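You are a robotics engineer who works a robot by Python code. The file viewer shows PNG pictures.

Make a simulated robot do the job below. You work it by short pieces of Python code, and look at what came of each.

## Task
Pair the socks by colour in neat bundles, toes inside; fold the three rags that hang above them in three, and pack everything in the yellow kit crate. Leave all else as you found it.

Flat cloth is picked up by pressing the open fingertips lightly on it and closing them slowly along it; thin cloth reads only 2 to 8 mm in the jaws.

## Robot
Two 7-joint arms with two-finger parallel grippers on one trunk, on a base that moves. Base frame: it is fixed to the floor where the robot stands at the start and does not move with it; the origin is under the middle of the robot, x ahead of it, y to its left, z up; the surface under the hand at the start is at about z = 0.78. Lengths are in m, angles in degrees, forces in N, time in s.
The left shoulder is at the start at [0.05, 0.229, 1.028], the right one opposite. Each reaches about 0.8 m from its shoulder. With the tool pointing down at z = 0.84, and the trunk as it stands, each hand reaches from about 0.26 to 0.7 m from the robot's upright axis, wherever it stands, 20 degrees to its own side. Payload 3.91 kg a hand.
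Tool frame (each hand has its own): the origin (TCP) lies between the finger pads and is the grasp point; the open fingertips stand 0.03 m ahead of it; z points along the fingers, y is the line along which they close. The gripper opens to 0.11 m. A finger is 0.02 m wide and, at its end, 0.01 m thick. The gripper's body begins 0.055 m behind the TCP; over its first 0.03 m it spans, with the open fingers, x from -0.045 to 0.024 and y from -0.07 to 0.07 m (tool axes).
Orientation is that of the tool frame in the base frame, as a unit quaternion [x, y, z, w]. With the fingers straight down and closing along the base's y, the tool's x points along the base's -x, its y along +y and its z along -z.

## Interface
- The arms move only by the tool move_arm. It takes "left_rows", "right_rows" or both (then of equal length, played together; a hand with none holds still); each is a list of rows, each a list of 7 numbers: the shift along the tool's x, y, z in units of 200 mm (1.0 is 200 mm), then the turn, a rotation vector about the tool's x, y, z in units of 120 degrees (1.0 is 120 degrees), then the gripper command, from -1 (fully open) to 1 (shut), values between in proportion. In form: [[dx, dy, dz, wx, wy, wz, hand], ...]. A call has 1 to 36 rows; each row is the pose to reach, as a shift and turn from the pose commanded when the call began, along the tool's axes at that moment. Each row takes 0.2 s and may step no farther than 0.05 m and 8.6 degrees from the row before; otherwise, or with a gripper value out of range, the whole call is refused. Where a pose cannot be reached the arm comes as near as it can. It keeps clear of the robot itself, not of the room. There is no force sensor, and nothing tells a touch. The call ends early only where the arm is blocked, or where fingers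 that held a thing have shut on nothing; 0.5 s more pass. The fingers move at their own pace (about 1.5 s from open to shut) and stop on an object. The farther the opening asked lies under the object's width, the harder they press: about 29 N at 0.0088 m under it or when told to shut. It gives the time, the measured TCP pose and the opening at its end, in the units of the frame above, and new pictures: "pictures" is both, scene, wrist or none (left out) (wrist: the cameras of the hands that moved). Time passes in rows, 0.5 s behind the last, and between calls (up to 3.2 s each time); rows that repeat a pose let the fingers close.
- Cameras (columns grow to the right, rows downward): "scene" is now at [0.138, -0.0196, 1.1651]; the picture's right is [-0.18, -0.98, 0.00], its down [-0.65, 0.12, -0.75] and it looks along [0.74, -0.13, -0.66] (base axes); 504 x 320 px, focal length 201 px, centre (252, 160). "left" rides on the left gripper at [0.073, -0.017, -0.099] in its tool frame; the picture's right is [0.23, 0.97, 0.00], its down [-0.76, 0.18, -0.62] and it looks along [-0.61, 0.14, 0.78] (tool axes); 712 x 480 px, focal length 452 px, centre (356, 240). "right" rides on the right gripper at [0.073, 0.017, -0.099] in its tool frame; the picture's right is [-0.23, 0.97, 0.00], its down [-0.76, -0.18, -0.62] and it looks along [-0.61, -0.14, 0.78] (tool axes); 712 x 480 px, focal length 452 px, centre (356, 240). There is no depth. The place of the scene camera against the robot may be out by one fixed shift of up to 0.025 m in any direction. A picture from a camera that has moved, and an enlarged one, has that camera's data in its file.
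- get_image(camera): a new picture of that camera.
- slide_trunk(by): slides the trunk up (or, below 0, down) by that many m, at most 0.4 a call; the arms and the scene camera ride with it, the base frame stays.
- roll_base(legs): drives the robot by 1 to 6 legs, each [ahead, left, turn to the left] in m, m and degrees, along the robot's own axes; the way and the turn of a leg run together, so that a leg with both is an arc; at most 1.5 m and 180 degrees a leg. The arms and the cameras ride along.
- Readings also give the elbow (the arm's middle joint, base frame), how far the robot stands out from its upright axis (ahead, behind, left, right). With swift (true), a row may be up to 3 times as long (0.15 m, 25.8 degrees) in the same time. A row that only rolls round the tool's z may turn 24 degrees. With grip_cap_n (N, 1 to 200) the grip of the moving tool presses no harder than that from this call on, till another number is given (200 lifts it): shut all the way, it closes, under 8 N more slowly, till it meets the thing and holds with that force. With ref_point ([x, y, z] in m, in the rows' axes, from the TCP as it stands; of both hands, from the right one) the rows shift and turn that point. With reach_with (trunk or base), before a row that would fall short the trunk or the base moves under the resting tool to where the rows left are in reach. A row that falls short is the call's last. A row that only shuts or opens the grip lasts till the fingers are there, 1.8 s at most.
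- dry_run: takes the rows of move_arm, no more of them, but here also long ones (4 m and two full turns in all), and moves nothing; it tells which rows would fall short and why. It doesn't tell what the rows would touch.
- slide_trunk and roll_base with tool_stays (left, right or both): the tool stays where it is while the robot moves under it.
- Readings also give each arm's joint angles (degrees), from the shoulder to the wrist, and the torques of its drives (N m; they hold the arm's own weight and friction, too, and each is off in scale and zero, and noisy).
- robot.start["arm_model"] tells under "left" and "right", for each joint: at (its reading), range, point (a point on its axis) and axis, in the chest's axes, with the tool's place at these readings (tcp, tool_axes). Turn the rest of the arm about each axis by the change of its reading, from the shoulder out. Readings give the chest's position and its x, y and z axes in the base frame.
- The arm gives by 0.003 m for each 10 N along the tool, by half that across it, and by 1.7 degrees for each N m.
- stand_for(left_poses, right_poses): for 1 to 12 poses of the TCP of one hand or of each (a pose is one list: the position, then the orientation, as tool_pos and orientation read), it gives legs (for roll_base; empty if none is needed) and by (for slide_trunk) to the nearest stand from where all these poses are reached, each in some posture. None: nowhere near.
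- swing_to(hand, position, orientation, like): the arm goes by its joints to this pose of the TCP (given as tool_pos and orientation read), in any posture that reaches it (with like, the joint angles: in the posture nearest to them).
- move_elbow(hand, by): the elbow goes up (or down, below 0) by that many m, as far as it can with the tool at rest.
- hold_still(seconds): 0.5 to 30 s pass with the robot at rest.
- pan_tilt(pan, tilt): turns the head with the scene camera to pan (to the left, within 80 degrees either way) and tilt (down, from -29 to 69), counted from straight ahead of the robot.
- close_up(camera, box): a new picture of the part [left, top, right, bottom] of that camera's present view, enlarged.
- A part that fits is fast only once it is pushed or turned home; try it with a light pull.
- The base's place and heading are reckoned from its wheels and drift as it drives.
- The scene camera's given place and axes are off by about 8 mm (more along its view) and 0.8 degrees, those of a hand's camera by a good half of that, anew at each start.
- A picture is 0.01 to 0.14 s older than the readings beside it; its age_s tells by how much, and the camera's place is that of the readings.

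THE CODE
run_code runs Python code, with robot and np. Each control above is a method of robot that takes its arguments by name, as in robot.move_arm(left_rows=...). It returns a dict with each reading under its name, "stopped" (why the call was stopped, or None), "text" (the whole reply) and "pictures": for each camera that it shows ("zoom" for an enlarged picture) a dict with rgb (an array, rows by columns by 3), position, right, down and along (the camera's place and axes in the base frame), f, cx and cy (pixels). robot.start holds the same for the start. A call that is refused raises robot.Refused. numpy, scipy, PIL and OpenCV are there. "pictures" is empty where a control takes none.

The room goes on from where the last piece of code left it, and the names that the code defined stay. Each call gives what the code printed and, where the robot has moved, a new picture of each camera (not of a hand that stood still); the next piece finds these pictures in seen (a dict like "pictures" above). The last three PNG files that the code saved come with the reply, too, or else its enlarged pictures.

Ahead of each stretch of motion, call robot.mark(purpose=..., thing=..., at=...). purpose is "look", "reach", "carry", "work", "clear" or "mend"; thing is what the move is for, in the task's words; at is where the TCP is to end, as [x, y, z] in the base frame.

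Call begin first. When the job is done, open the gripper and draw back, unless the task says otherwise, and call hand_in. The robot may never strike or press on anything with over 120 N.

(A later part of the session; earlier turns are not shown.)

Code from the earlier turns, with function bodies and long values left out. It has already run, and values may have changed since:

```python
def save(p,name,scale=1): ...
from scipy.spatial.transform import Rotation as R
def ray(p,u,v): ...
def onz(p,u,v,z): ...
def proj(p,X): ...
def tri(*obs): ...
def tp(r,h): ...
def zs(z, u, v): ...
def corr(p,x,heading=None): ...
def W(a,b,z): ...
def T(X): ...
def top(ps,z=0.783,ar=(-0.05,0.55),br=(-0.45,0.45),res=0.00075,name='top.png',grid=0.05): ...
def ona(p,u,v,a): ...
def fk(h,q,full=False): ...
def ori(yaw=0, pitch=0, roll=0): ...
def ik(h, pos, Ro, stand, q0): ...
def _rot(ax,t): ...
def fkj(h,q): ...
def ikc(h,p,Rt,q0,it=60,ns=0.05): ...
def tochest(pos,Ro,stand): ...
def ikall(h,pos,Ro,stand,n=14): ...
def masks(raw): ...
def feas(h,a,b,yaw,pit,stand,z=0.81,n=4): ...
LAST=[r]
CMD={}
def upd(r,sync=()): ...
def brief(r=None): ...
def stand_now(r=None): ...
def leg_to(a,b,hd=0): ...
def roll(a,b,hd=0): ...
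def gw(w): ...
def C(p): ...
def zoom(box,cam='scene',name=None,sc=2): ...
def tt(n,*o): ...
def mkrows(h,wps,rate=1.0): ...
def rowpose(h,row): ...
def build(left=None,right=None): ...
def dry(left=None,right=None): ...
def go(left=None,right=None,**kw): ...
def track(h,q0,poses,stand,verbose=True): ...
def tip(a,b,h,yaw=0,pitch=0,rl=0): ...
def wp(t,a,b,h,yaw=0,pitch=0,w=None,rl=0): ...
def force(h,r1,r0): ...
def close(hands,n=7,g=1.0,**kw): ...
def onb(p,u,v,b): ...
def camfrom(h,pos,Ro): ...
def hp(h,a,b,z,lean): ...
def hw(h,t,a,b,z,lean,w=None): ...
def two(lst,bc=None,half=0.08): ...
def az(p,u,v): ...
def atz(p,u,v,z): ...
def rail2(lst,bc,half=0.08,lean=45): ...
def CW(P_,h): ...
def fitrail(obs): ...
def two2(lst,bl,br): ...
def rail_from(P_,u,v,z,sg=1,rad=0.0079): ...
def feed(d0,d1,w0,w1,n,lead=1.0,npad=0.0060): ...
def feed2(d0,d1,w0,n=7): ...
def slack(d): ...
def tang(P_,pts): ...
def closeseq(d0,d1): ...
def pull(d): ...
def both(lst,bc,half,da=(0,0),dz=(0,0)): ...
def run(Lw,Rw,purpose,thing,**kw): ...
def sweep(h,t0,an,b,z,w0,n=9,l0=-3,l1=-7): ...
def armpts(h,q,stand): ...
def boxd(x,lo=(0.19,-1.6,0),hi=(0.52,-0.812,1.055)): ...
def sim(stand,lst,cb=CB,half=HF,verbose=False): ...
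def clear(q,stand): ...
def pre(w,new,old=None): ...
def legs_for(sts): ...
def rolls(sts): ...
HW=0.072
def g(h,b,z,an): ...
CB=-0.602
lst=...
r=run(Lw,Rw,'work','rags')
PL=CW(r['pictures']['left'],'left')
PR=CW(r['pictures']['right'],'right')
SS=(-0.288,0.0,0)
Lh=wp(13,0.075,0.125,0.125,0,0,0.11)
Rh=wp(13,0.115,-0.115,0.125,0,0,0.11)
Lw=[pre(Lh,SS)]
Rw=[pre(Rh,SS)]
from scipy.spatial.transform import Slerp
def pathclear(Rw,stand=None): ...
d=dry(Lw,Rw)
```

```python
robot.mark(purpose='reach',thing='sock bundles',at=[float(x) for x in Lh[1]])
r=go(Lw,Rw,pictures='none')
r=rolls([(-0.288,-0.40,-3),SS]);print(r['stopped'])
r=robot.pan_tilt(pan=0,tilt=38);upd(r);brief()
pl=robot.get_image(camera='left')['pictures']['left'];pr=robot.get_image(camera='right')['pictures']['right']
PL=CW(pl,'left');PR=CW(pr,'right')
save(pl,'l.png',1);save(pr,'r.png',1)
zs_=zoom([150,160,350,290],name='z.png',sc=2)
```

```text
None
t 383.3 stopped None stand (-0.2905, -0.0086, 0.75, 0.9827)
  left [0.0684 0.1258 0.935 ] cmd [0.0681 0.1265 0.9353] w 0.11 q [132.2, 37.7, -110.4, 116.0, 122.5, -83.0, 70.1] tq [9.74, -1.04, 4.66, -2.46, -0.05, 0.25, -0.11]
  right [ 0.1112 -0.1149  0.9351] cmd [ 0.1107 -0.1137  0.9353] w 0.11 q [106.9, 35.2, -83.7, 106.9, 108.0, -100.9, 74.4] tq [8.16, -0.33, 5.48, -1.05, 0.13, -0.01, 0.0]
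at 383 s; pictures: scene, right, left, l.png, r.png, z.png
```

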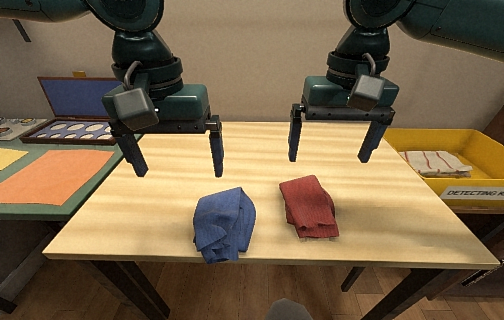

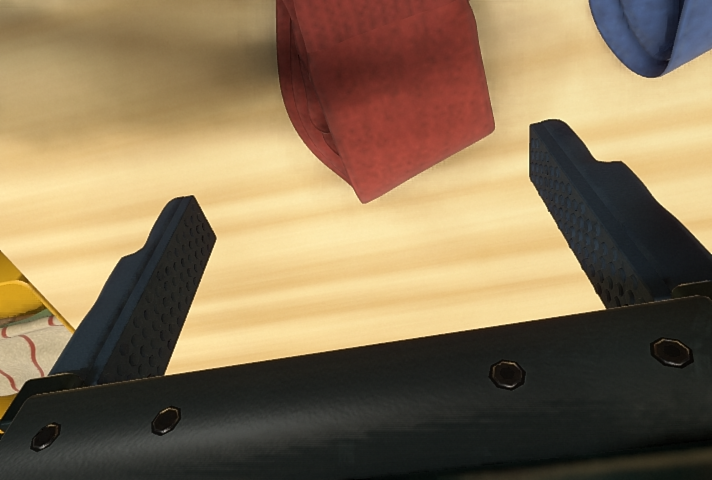

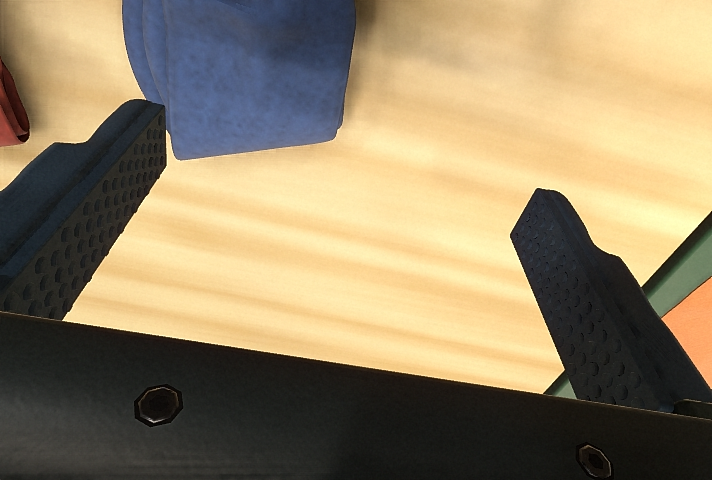

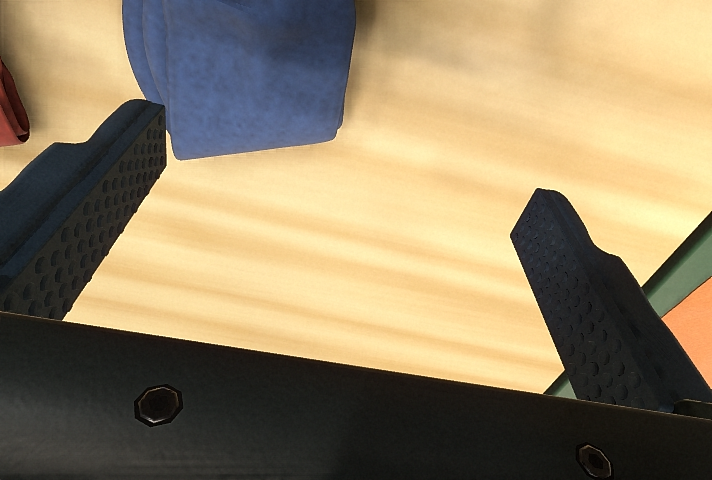

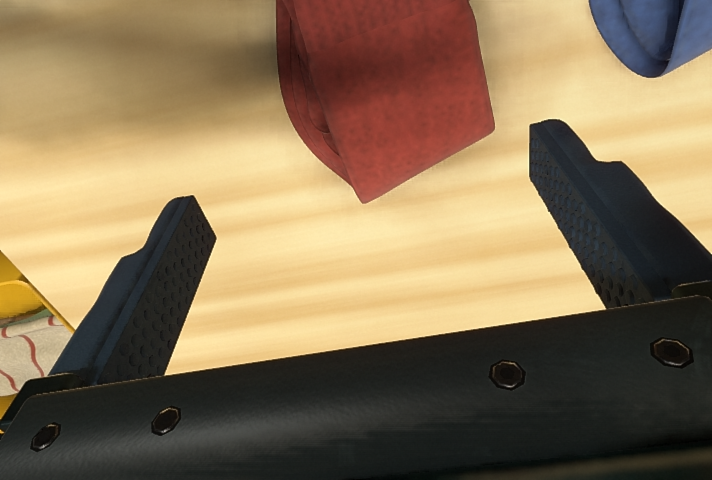

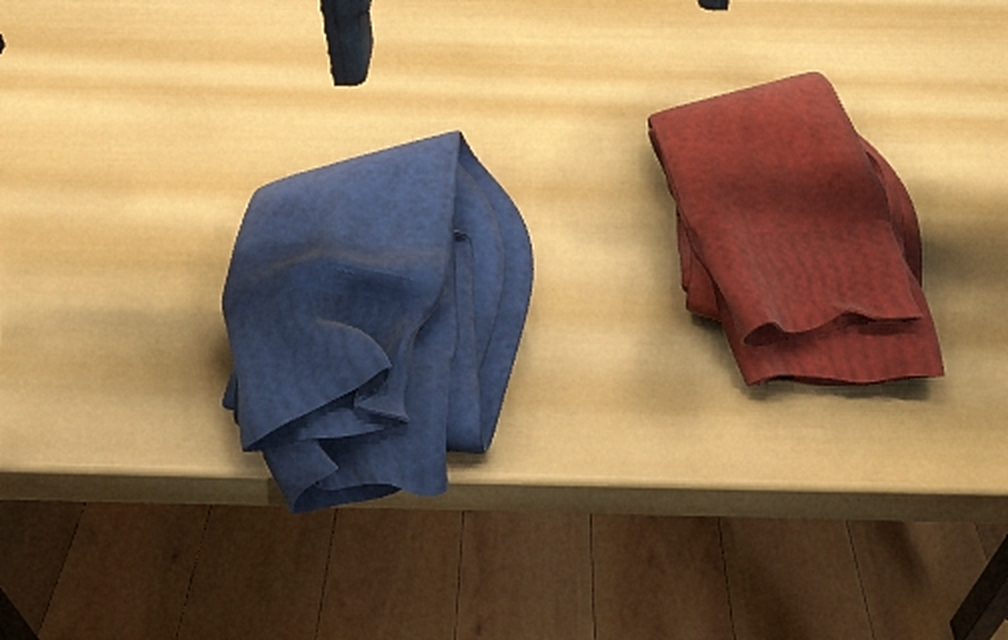

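```python
_=top([zs_],z=0.785,ar=(-0.04,0.24),br=(-0.19,0.19),res=0.0004,name='t0.png',grid=0.02)
_=top([PL],z=0.785,ar=(-0.04,0.24),br=(-0.19,0.19),res=0.0004,name='t1.png',grid=0.02)
_=top([PR],z=0.785,ar=(-0.04,0.24),br=(-0.19,0.19),res=0.0004,name='t2.png',grid=0.02)
```

```text
at 383 s; pictures: t0.png, t1.png, t2.png
```

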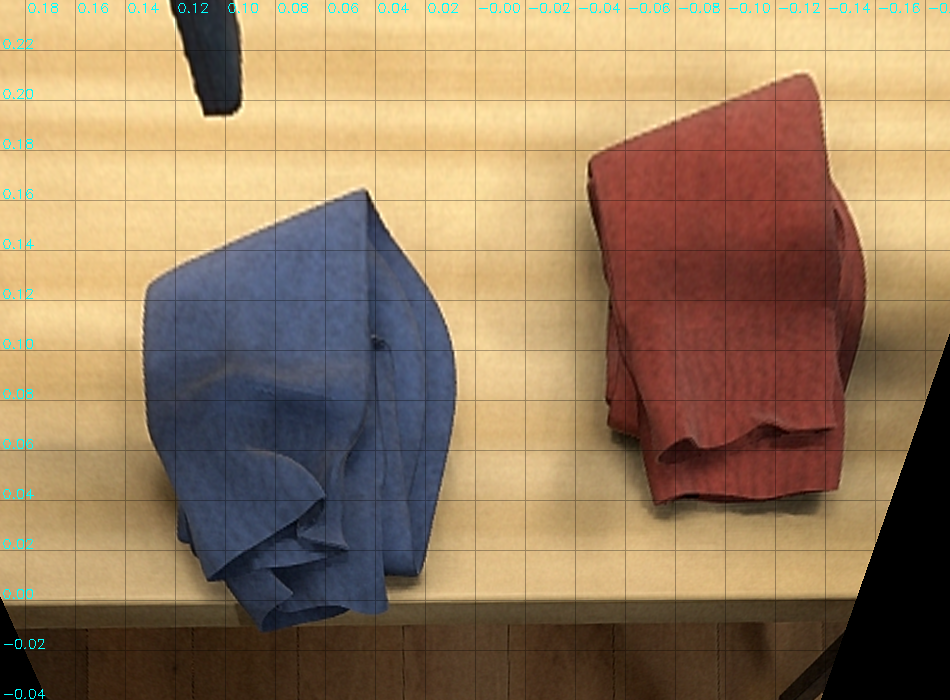

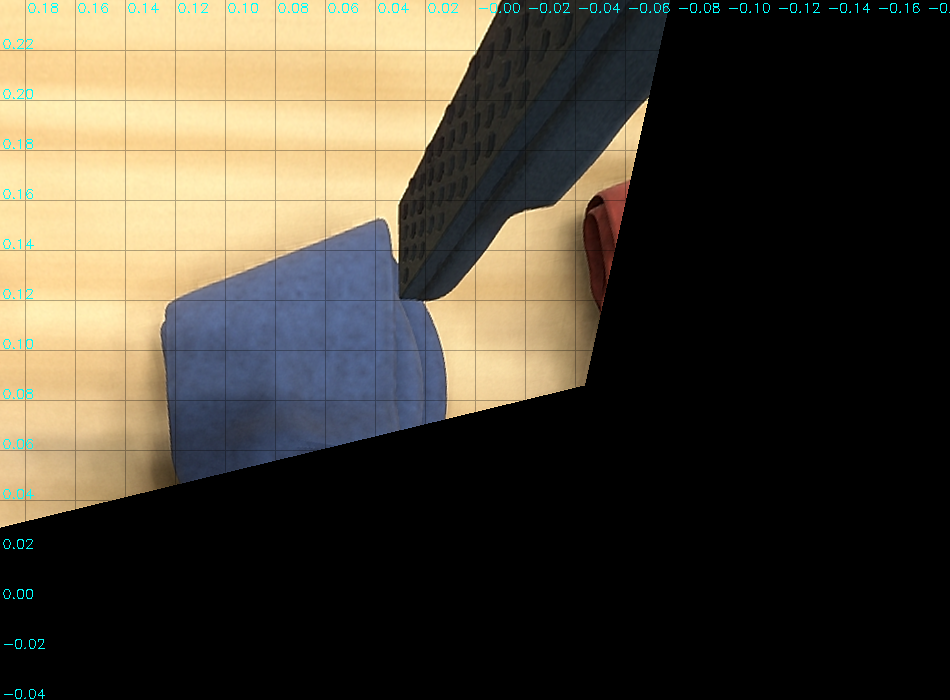

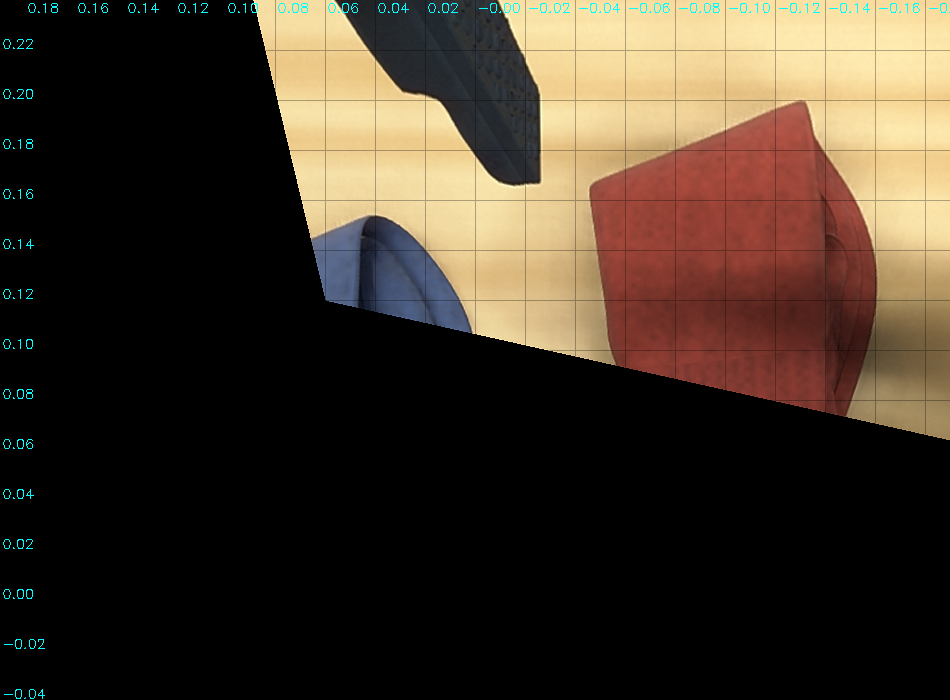

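```python
R0=LAST[0]
BL=(0.062,0.068);RD=(0.104,-0.105)
Lw=[wp(5,BL[0],BL[1],0.045,0,0,0.11),wp(10,BL[0],BL[1],-0.001,0,0,0.11)]
Rw=[wp(5,RD[0],RD[1],0.045,0,0,0.11),wp(10,RD[0],RD[1],0.0,0,0,0.11)]
r=run(Lw,Rw,'reach','sock bundles')
print(force('left',r,R0),force('right',r,R0))
zs_=zoom([150,160,350,290],name='z.png',sc=2)
```

```text
10 rows every row is in reach
t 385.7 stopped None stand (-0.2905, -0.0086, 0.75, 0.9833)
  left [0.0621 0.0668 0.8091] cmd [0.062 0.068 0.809] w 0.11 q [119.3, 24.5, -117.6, 118.9, 108.1, -65.5, 83.3] tq [10.87, 0.92, 4.66, -0.9, -0.02, 0.3, -0.13]
  right [ 0.104  -0.106   0.8097] cmd [ 0.104 -0.105  0.81 ] w 0.11 q [94.8, 35.9, -92.3, 114.0, 93.6, -88.9, 78.7] tq [8.17, 0.35, 6.14, 0.14, 0.06, 0.04, 0.0]
[ 0.6398 -0.6102 -2.6405] [ 0.0689 -0.0415 -0.9085]
at 386 s; pictures: scene, right, left, z.png
```

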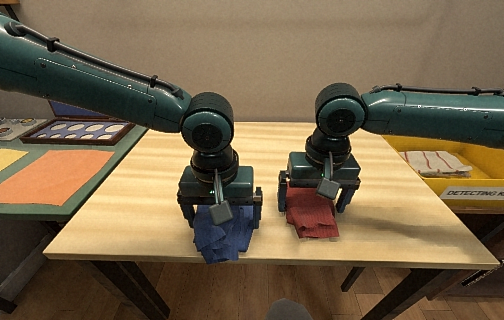

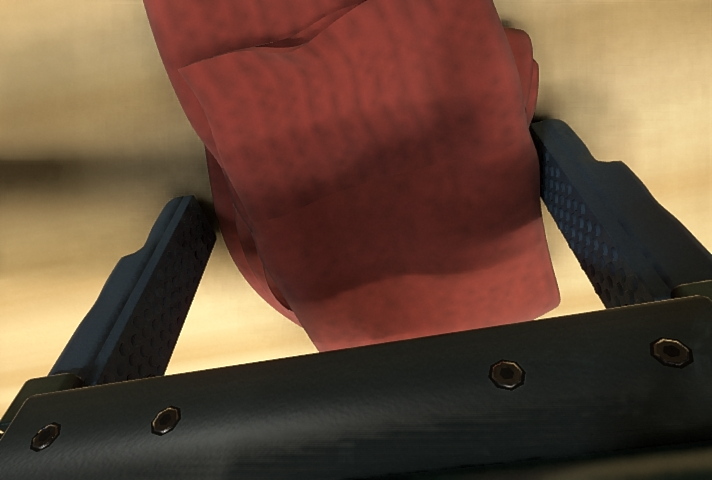

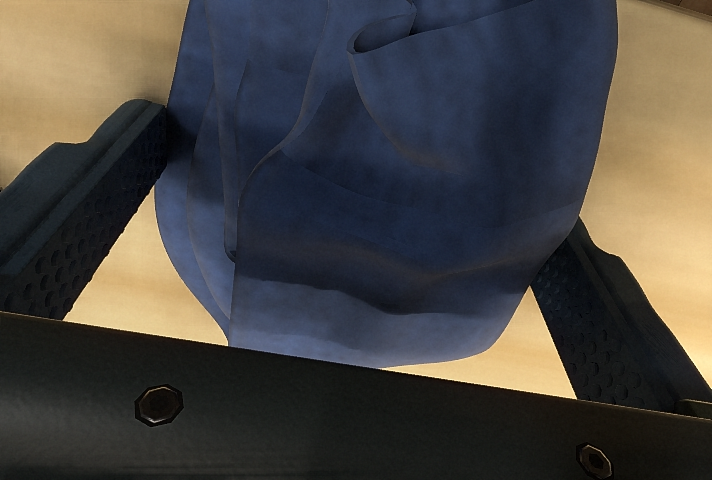

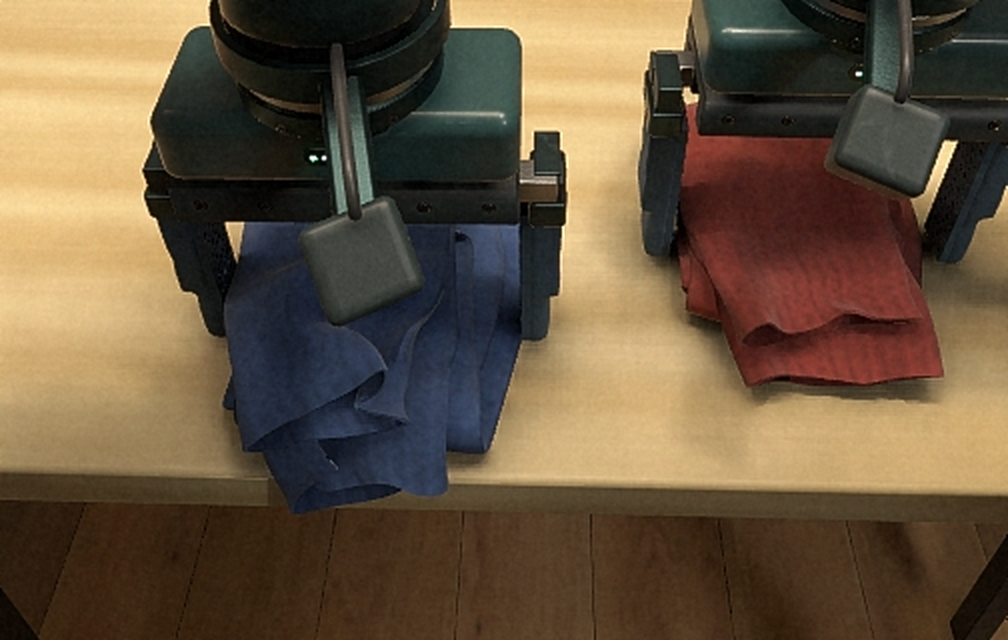

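```python
Lw=[wp(1,BL[0],BL[1],-0.003,0,0,0.108),wp(7,BL[0],BL[1]+0.003,-0.003,0,0,0.058)]
Rw=[wp(1,RD[0],RD[1],-0.002,0,0,0.108),wp(7,RD[0],RD[1]+0.003,-0.002,0,0,0.058)]
r=run(Lw,Rw,'reach','sock bundles')
print(force('left',r,R0),force('right',r,R0))
zs_=zoom([150,160,350,290],name='z.png',sc=2)
```

```text
7 rows every row is in reach
t 393.2 stopped None stand (-0.2905, -0.0086, 0.75, 0.9832)
  left [0.0628 0.0698 0.8087] cmd [0.062 0.071 0.807] w 0.0581 q [119.2, 25.1, -117.7, 119.1, 107.8, -65.4, 83.0] tq [9.87, 0.42, 3.23, -0.89, -0.1, -0.17, -0.09]
  right [ 0.1039 -0.1033  0.8086] cmd [ 0.104 -0.102  0.808] w 0.0569 q [94.5, 35.2, -92.3, 113.5, 93.7, -89.0, 78.6] tq [7.52, 0.45, 5.79, 0.61, 0.06, 0.06, 0.03]
[ 0.4169 -2.8374  0.8388] [ 0.2171 -0.1278  0.6541]
at 393 s; pictures: scene, right, left, z.png
```

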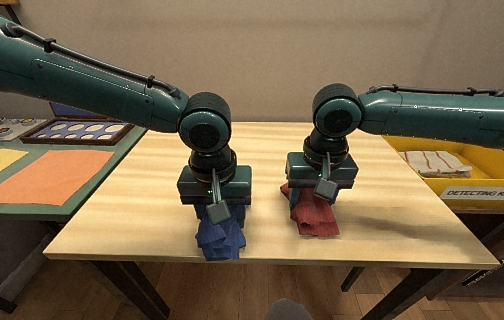

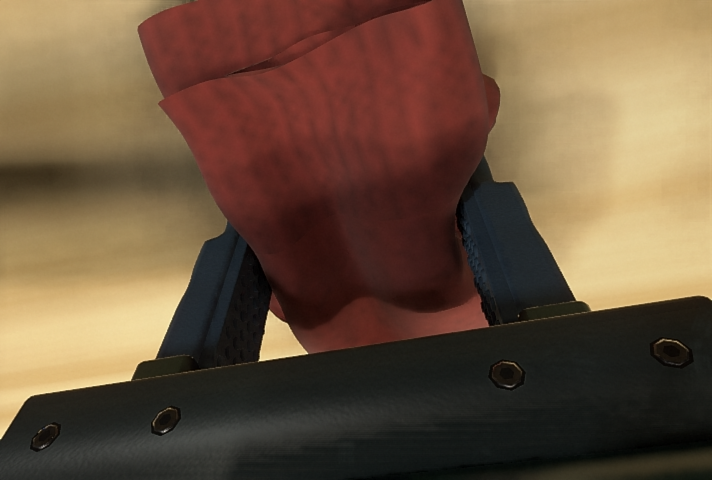

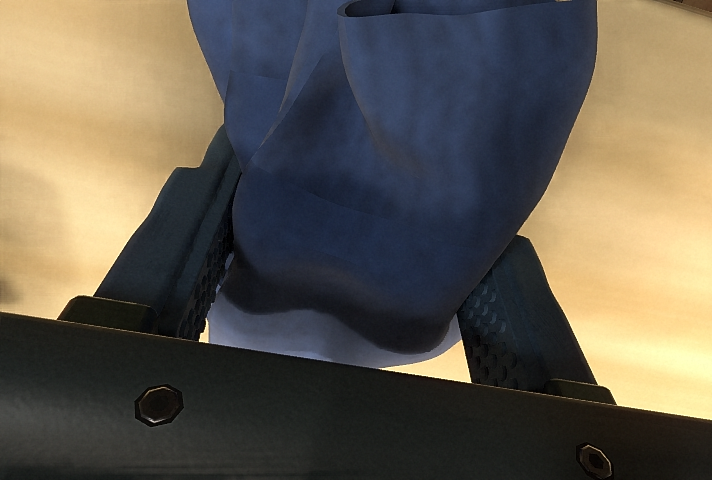

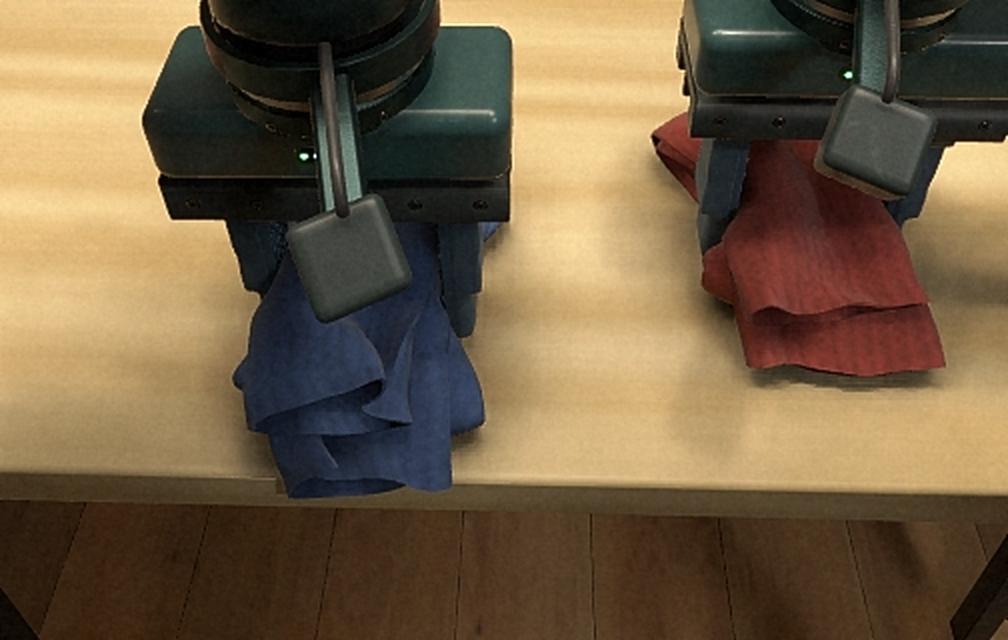

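```python
bl_=BL[1]+0.003;br_=RD[1]+0.003
Lw=[wp(3,BL[0],bl_,-0.0022,0,0,0.036),wp(4,BL[0],bl_,-0.001,0,0,0.036),wp(8,BL[0]+0.012,bl_+0.004,0.045,0,0,0.036)]
Rw=[wp(3,RD[0],br_,-0.0018,0,0,0.036),wp(4,RD[0],br_,0.0,0,0,0.036),wp(8,RD[0]+0.012,br_-0.004,0.045,0,0,0.036)]
r=run(Lw,Rw,'carry','sock bundles')
zs_=zoom([150,150,350,280],name='z.png',sc=2)
```

```text
8 rows every row is in reach
t 396.1 stopped None stand (-0.2905, -0.0086, 0.75, 0.9825)
  left [0.0745 0.0745 0.8549] cmd [0.074 0.075 0.855] w 0.0351 q [123.6, 27.0, -114.4, 116.1, 114.3, -71.1, 77.5] tq [11.25, 0.01, 4.83, -2.2, -0.06, 0.23, -0.01]
  right [ 0.1164 -0.1066  0.8554] cmd [ 0.116 -0.106  0.855] w 0.0357 q [98.6, 34.9, -88.4, 109.9, 99.1, -93.9, 76.1] tq [8.29, 0.27, 5.84, -0.09, 0.07, 0.02, 0.07]
at 396 s; pictures: scene, right, left, z.png
```

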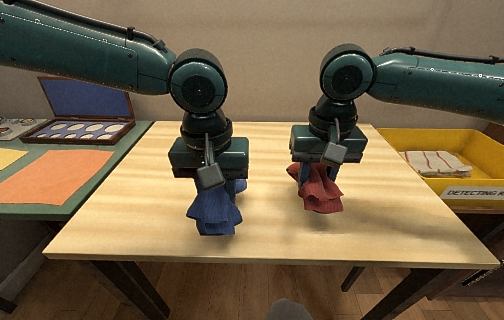

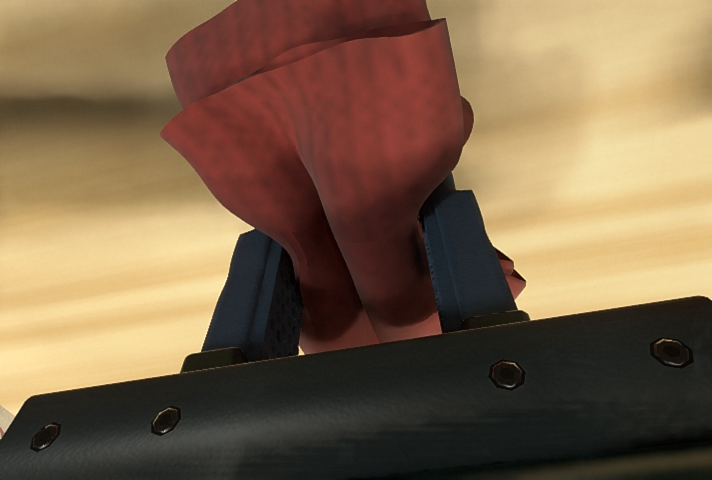

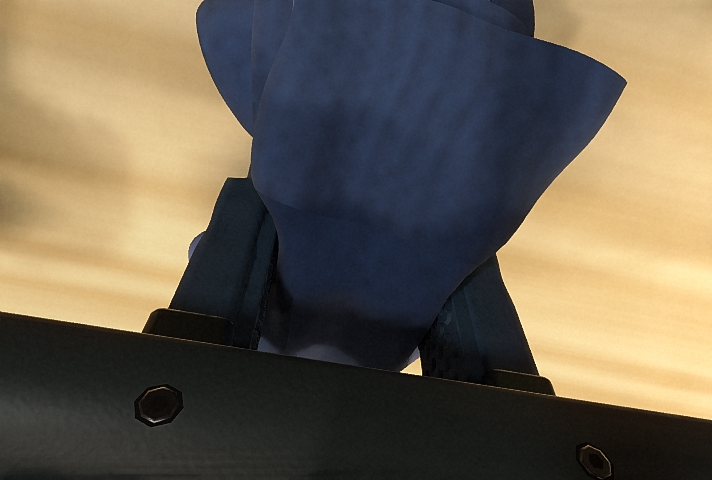

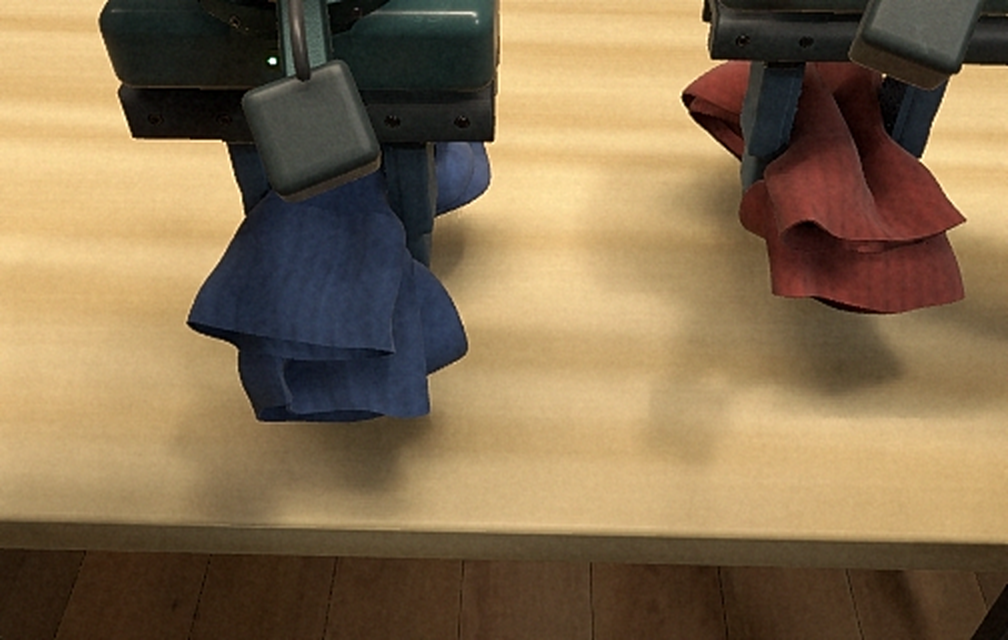

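```python
def hq(h,t,a,b,z,lean,out,w=None):
    """as hw, with the fingers also pointing outward by `out` degrees"""
    p,Ro=hp(h,a,b,z,lean);tipp=W(a,b,z)
    ax=W(1,0,0)-W(0,0,0);Ro=R.from_rotvec(ax*np.radians(out)*(1 if h=='left' else -1))*Ro
    return (t,tipp-Ro.apply([0,0,0.03]),Ro,None if w is None else gw(w))
w_=hq('right',1,0.294,-0.69,0.675,-6,6);print('fingers dir',np.round(T(w_[1]+w_[2].apply([0,0,1]))-T(w_[1]),3),'cam',T(w_[1]+w_[2].apply([0.108,0.017,-0.11])))
for st in [(-0.283,-0.45,-8),(-0.283,-0.46,-8),(-0.28,-0.47,-8)]:
    s4=st+(0.9825,);res=[]
    for h,b_,o_ in (('left',-0.52,0),('right',-0.69,6)):
        poses=[hq(h,1,a,b_,z,l,o_)[1:3] for a,z,l in ((0.285,0.86,0),(0.294,0.75,-4),(0.294,0.675,-6))]
        o=track(h,{'left':[111,4,-104,50,114,-94,-37],'right':[102,13,-86,52,95,-103,-58]}[h],poses,s4,False)
        res.append(([round(e,1) for q,e in o],np.round(o[-1][0])))
    print(st,res,[clear(q,s4) for q,e in o])
```

```text
fingers dir [-0.105 -0.104 -0.989] cam [ 0.2917 -0.7827  0.8265]
(-0.283, -0.45, -8) [([np.float64(0.0), np.float64(0.0), np.float64(0.0)], array([  84.,   -7., -101.,   29.,  100.,  -84.,  -47.])), ([np.float64(0.0), np.float64(0.0), np.float64(0.0)], array([ 83.,   9., -96.,  38.,  88., -88., -68.]))] [0.078, 0.079, 0.089]
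(-0.283, -0.46, -8) [([np.float64(0.0), np.float64(0.0), np.float64(0.0)], array([  84.,   -4., -101.,   33.,  100.,  -84.,  -45.])), ([np.float64(0.0), np.float64(0.0), np.float64(0.0)], array([ 83.,   8., -96.,  38.,  88., -88., -67.]))] [0.076, 0.077, 0.086]
(-0.28, -0.47, -8) [([np.float64(0.0), np.float64(0.0), np.float64(0.0)], array([  85.,   -1., -101.,   39.,  100.,  -83.,  -43.])), ([np.float64(0.0), np.float64(0.0), np.float64(0.0)], array([ 83.,   8., -96.,  40.,  88., -88., -65.]))] [0.071, 0.072, 0.081]
at 396 s; pictures: none, as the robot has not moved
```

```python
SK=(-0.282,-0.464,-8)
Lw=[pre(hq('left',14,0.285,-0.505,0.868,0,0),SK)];Rw=[pre(hq('right',14,0.285,-0.692,0.868,0,6),SK)]
print(T(Lw[0][1]),T(Rw[0][1]))
r=run(Lw,Rw,'carry','sock bundles')
zs_=zoom([170,100,380,230],name='z.png',sc=2)
```

```text
[0.2761 0.0371 0.898 ] [ 0.3041 -0.1446  0.8978]
16 rows every row is in reach
t 403.0 stopped None stand (-0.2905, -0.0086, 0.75, 0.9836)
  left [0.276  0.0367 0.8979] cmd [0.2761 0.0371 0.898 ] w 0.035 q [107.4, 5.3, -103.0, 53.0, 110.9, -91.7, -36.1] tq [16.76, 1.35, 4.06, -1.28, -0.08, 0.35, 0.0]
  right [ 0.3044 -0.1455  0.8976] cmd [ 0.3041 -0.1446  0.8978] w 0.0357 q [99.7, 16.4, -87.7, 54.5, 89.6, -102.5, -60.3] tq [11.32, 0.67, 5.12, 0.26, -0.02, -0.02, 0.11]
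at 403 s; pictures: scene, right, left, z.png
```

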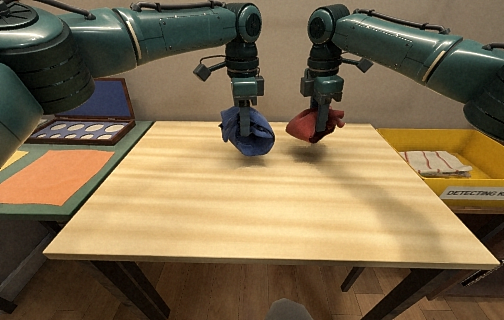

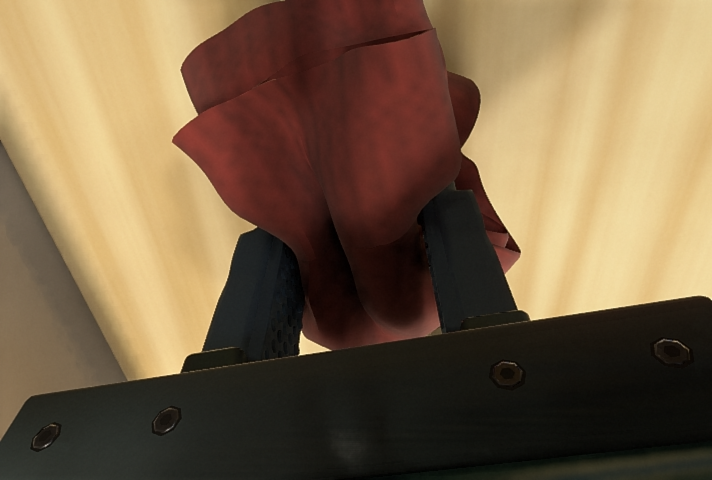

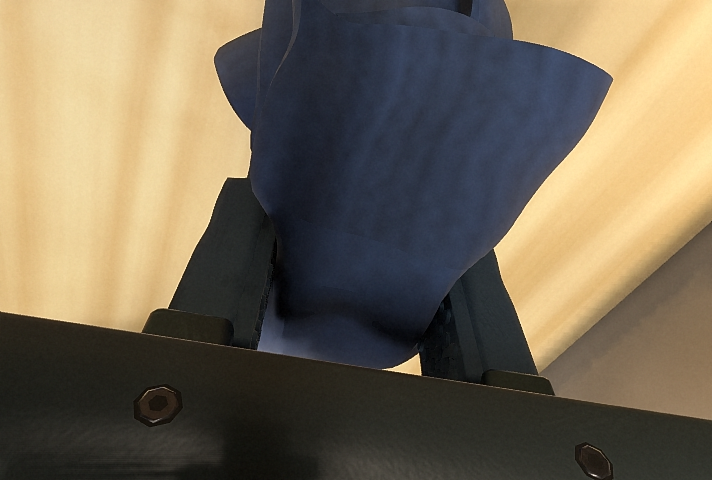

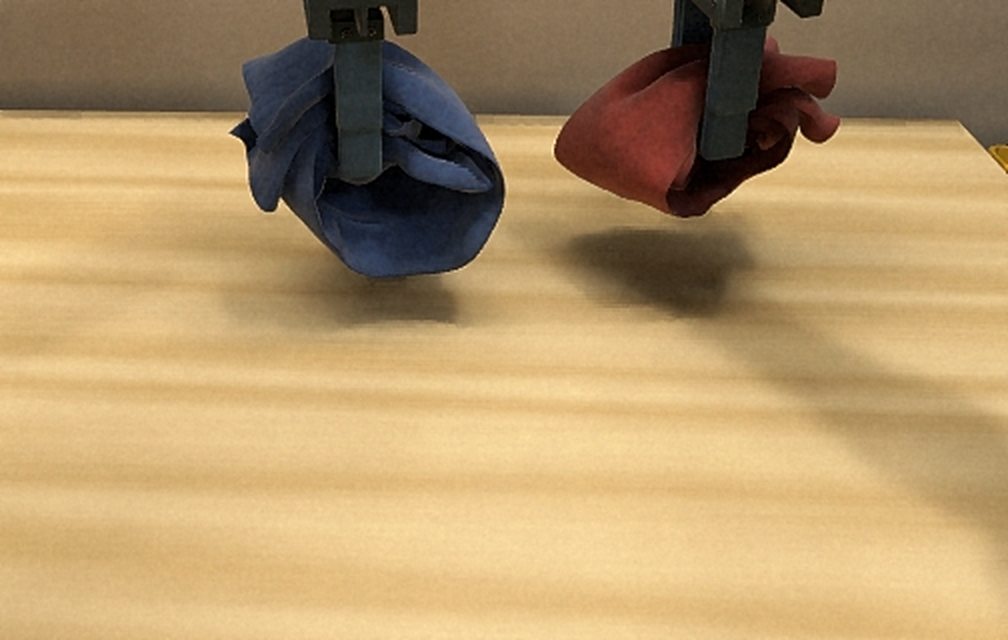

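```python
Lw=[(2,CMD['left'][0]+np.array([0,0,0.004]),CMD['left'][1],gw(0.022))];Rw=[(2,CMD['right'][0]+np.array([0,0,0.004]),CMD['right'][1],gw(0.022))]
r=run(Lw,Rw,'carry','sock bundles')
zs_=zoom([200,90,360,180],name='z.png',sc=2)
```

```text
2 rows every row is in reach
t 407.1 stopped None stand (-0.2905, -0.0086, 0.75, 0.9819)
  left [0.2763 0.0364 0.9016] cmd [0.2761 0.0371 0.902 ] w 0.0216 q [107.8, 5.1, -102.8, 52.6, 111.0, -92.2, -36.2] tq [16.79, 0.91, 4.55, -1.47, -0.04, 0.13, -0.09]
  right [ 0.3046 -0.1458  0.9017] cmd [ 0.3041 -0.1446  0.9018] w 0.0224 q [101.4, 16.2, -90.2, 54.1, 92.0, -101.8, -60.4] tq [11.14, -0.22, 5.07, -0.41, 0.01, -0.1, 0.04]
at 407 s; pictures: scene, right, left, z.png
```

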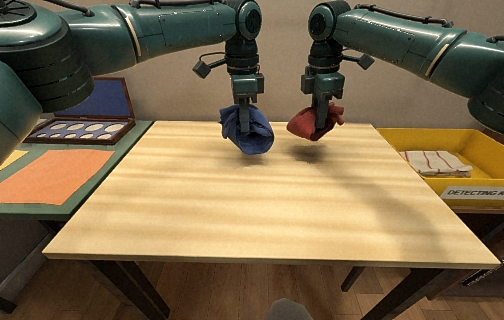

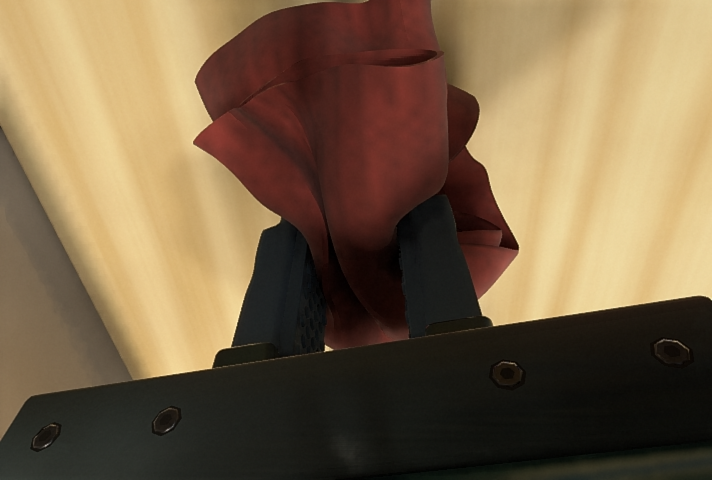

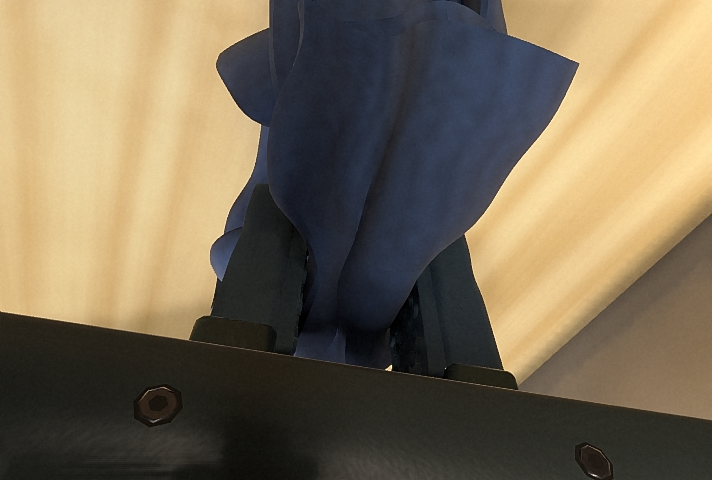

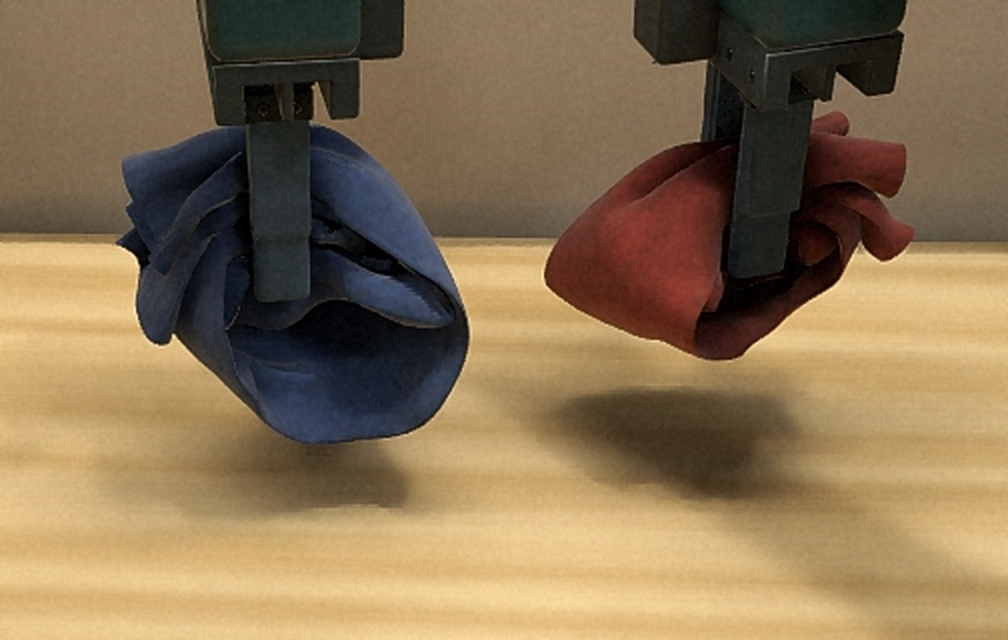

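```python
robot.mark(purpose='carry',thing='sock bundles',at=[float(x) for x in W(0.285,-0.6,0.90)])
r=rolls([(-0.290,-0.39,-3),SK]);print(r['stopped']);brief()
print(clear(r['right_joint angles'],stand_now()))
pl=robot.get_image(camera='left')['pictures']['left'];pr=robot.get_image(camera='right')['pictures']['right']
PL=CW(pl,'left');PR=CW(pr,'right')
a1=top([PR],z=0.757,ar=(0.18,0.52),br=(-0.80,-0.40),res=0.0006,name='t1.png',grid=0.05)
a2=top([PL],z=0.757,ar=(0.18,0.52),br=(-0.80,-0.40),res=0.0006,name='t2.png',grid=0.05)
zs_=zoom([190,90,380,230],name='z.png',sc=2)
```

```text
None
t 412.2 stopped None stand (-0.2866, -0.4631, -8.35, 0.9818)
  left [ 0.2833 -0.5062  0.9015] cmd [ 0.2833 -0.5062  0.9015] w 0.0216 q [107.8, 5.1, -102.8, 52.6, 111.0, -92.3, -36.2] tq [15.98, 1.9, 4.29, -1.37, -0.02, 0.3, -0.07]
  right [ 0.283  -0.6902  0.9015] cmd [ 0.283  -0.6902  0.9015] w 0.0222 q [101.4, 16.2, -90.1, 54.0, 92.0, -101.9, -60.4] tq [11.25, -0.12, 4.43, -0.23, 0.0, -0.06, 0.06]
0.074
at 412 s; pictures: scene, right, left, t1.png, t2.png, z.png
```

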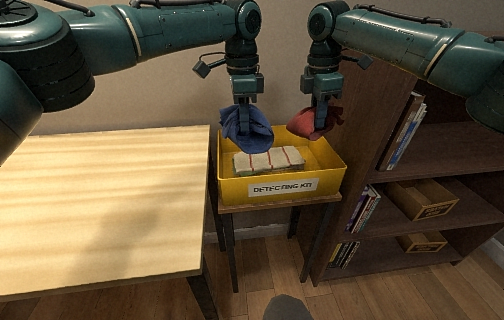

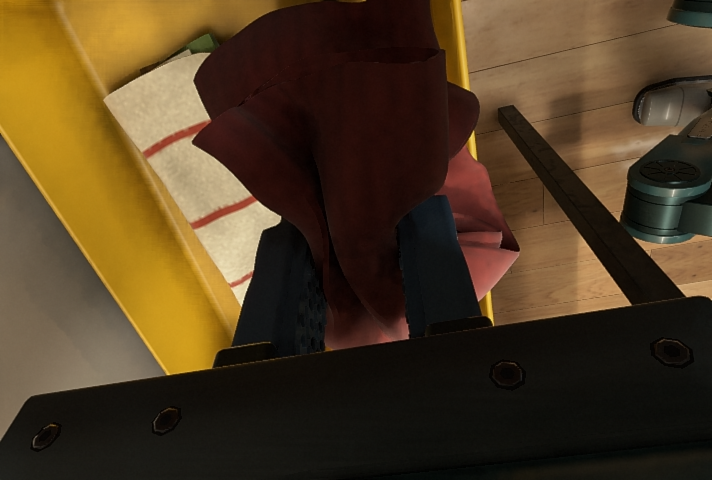

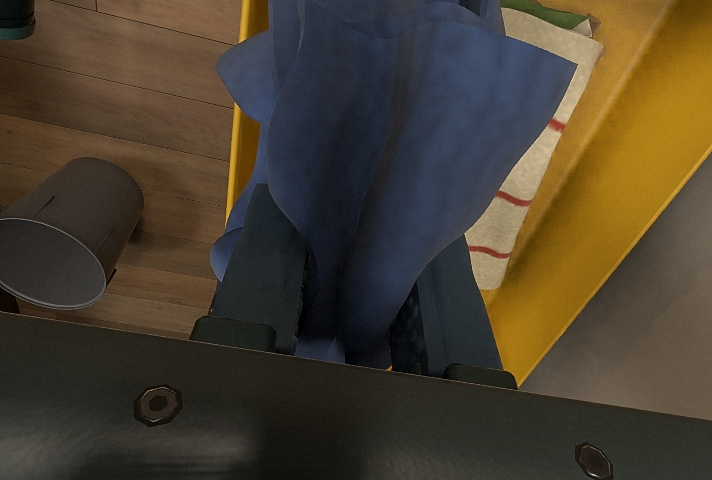

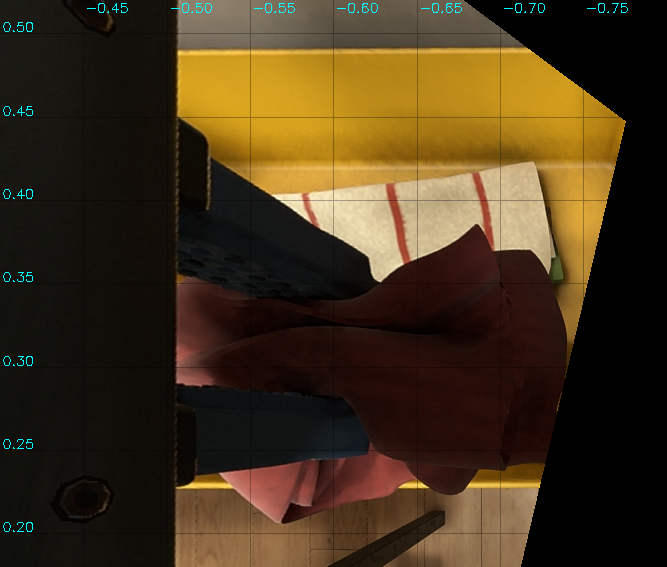

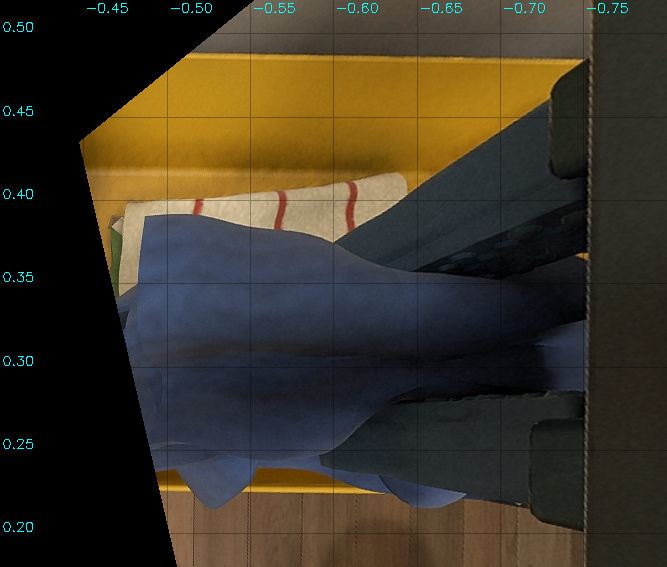

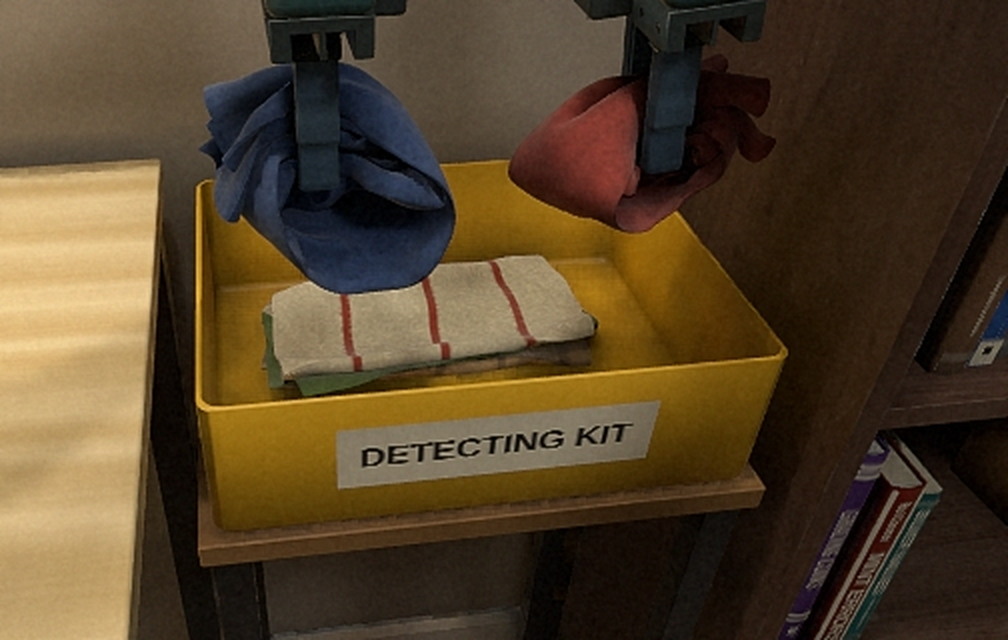

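```python
print([np.round(T(onz(zs_,u/2,v/2,0.765)),3) for u,v in ((198,408),(788,353),(198,183))])
R0=LAST[0]
bL,bR=-0.519,-0.688
Lw=[hq('left',4,0.294,bL,0.79,-3,0),hq('left',8,0.294,bL,0.715,-6,0),hq('left',12,0.294,bL,0.676,-6,0)]
Rw=[hq('right',4,0.294,bR,0.79,-3,6),hq('right',8,0.294,bR,0.715,-6,6),hq('right',12,0.294,bR,0.676,-6,6)]
r=run(Lw,Rw,'carry','sock bundles')
print(clear(r['right_joint angles'],stand_now()),force('left',r,R0),force('right',r,R0))
zs_=zoom([200,110,360,220],name='z.png',sc=2)
```

```text
[array([ 0.225, -0.427,  0.765]), array([ 0.229, -0.775,  0.765]), array([ 0.48 , -0.424,  0.765])]
12 rows every row is in reach
t 415.0 stopped None stand (-0.2866, -0.4634, -8.35, 0.9822)
  left [ 0.2968 -0.5198  0.7053] cmd [ 0.2971 -0.519   0.7058] w 0.0215 q [85.7, -4.0, -106.0, 33.6, 105.0, -82.1, -45.5] tq [17.29, 0.47, 3.05, -0.23, 0.07, 0.13, -0.05]
  right [ 0.297  -0.685   0.7056] cmd [ 0.2971 -0.6849  0.7057] w 0.0222 q [82.7, 7.2, -94.6, 36.8, 86.9, -88.6, -67.7] tq [12.03, 0.43, 3.41, 0.78, 0.01, -0.12, 0.05]
0.086 [ 1.1856  0.4101 -1.8969] [ 0.3038  0.3013 -0.8915]
at 415 s; pictures: scene, right, left, z.png
```

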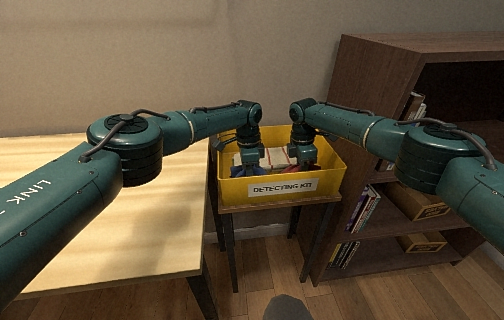

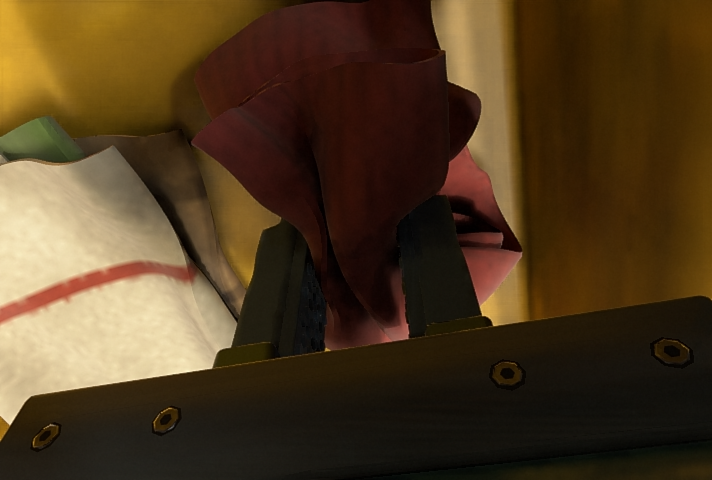

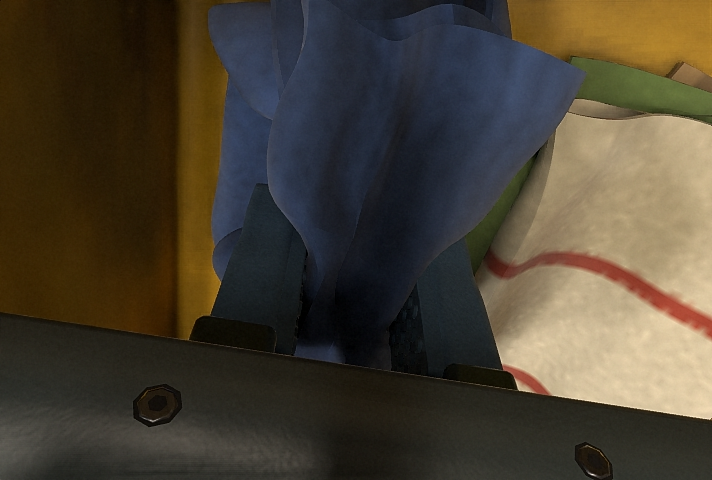

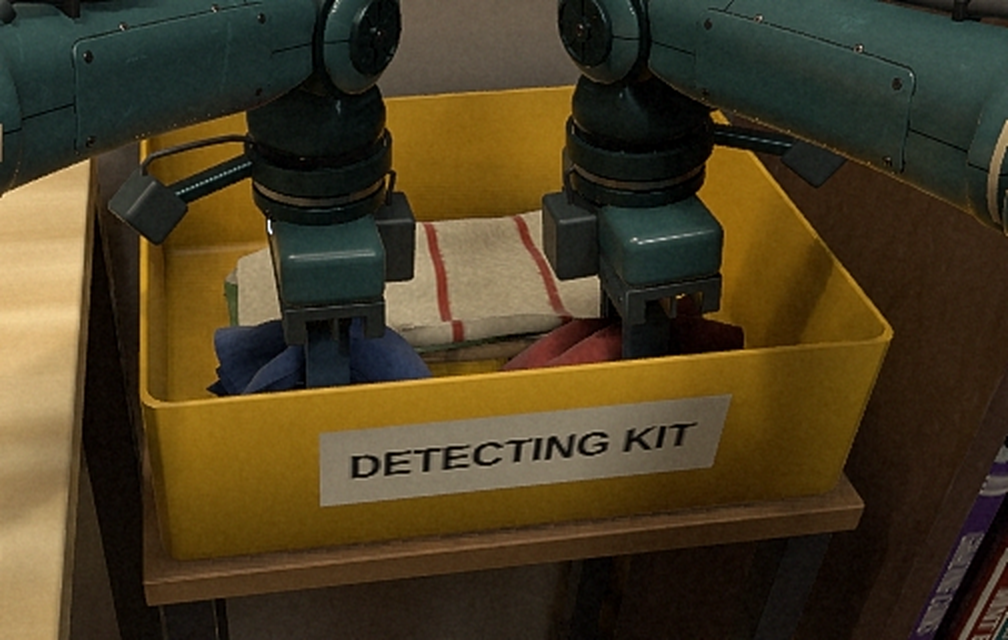

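```python
def rel(h,b,o):
    return [hq(h,5,0.2955,b,0.674,-6,o,0.072),hq(h,7,0.298,b,0.682,-6,o,0.082),hq(h,10,0.304,b,0.725,-5,o,0.090),hq(h,15,0.292,b,0.83,0,o,0.095)]
r=run(rel('left',bL,0),rel('right',bR,6),'clear','sock bundles')
PL=CW(r['pictures']['left'],'left');PR=CW(r['pictures']['right'],'right')
a1=top([PR],z=0.68,ar=(0.21,0.50),br=(-0.80,-0.42),res=0.0005,name='t1.png',grid=0.05)
a2=top([PL],z=0.68,ar=(0.21,0.50),br=(-0.80,-0.42),res=0.0005,name='t2.png',grid=0.05)
zs_=zoom([205,115,355,215],name='z.png',sc=2)
```

```text
15 rows every row is in reach
t 436.6 stopped None stand (-0.2866, -0.4634, -8.35, 0.9834)
  left [ 0.2922 -0.519   0.8601] cmd [ 0.292 -0.519  0.86 ] w 0.0933 q [103.3, 2.3, -104.2, 49.0, 109.1, -88.8, -37.0] tq [15.75, 0.75, 3.98, -1.51, -0.02, 0.18, -0.12]
  right [ 0.2927 -0.6853  0.8598] cmd [ 0.292  -0.6849  0.8598] w 0.0959 q [97.3, 14.9, -91.1, 52.7, 89.8, -97.9, -60.7] tq [10.88, -0.43, 4.61, -0.12, 0.01, -0.06, -0.04]
at 437 s; pictures: scene, right, left, t1.png, t2.png, z.png
```

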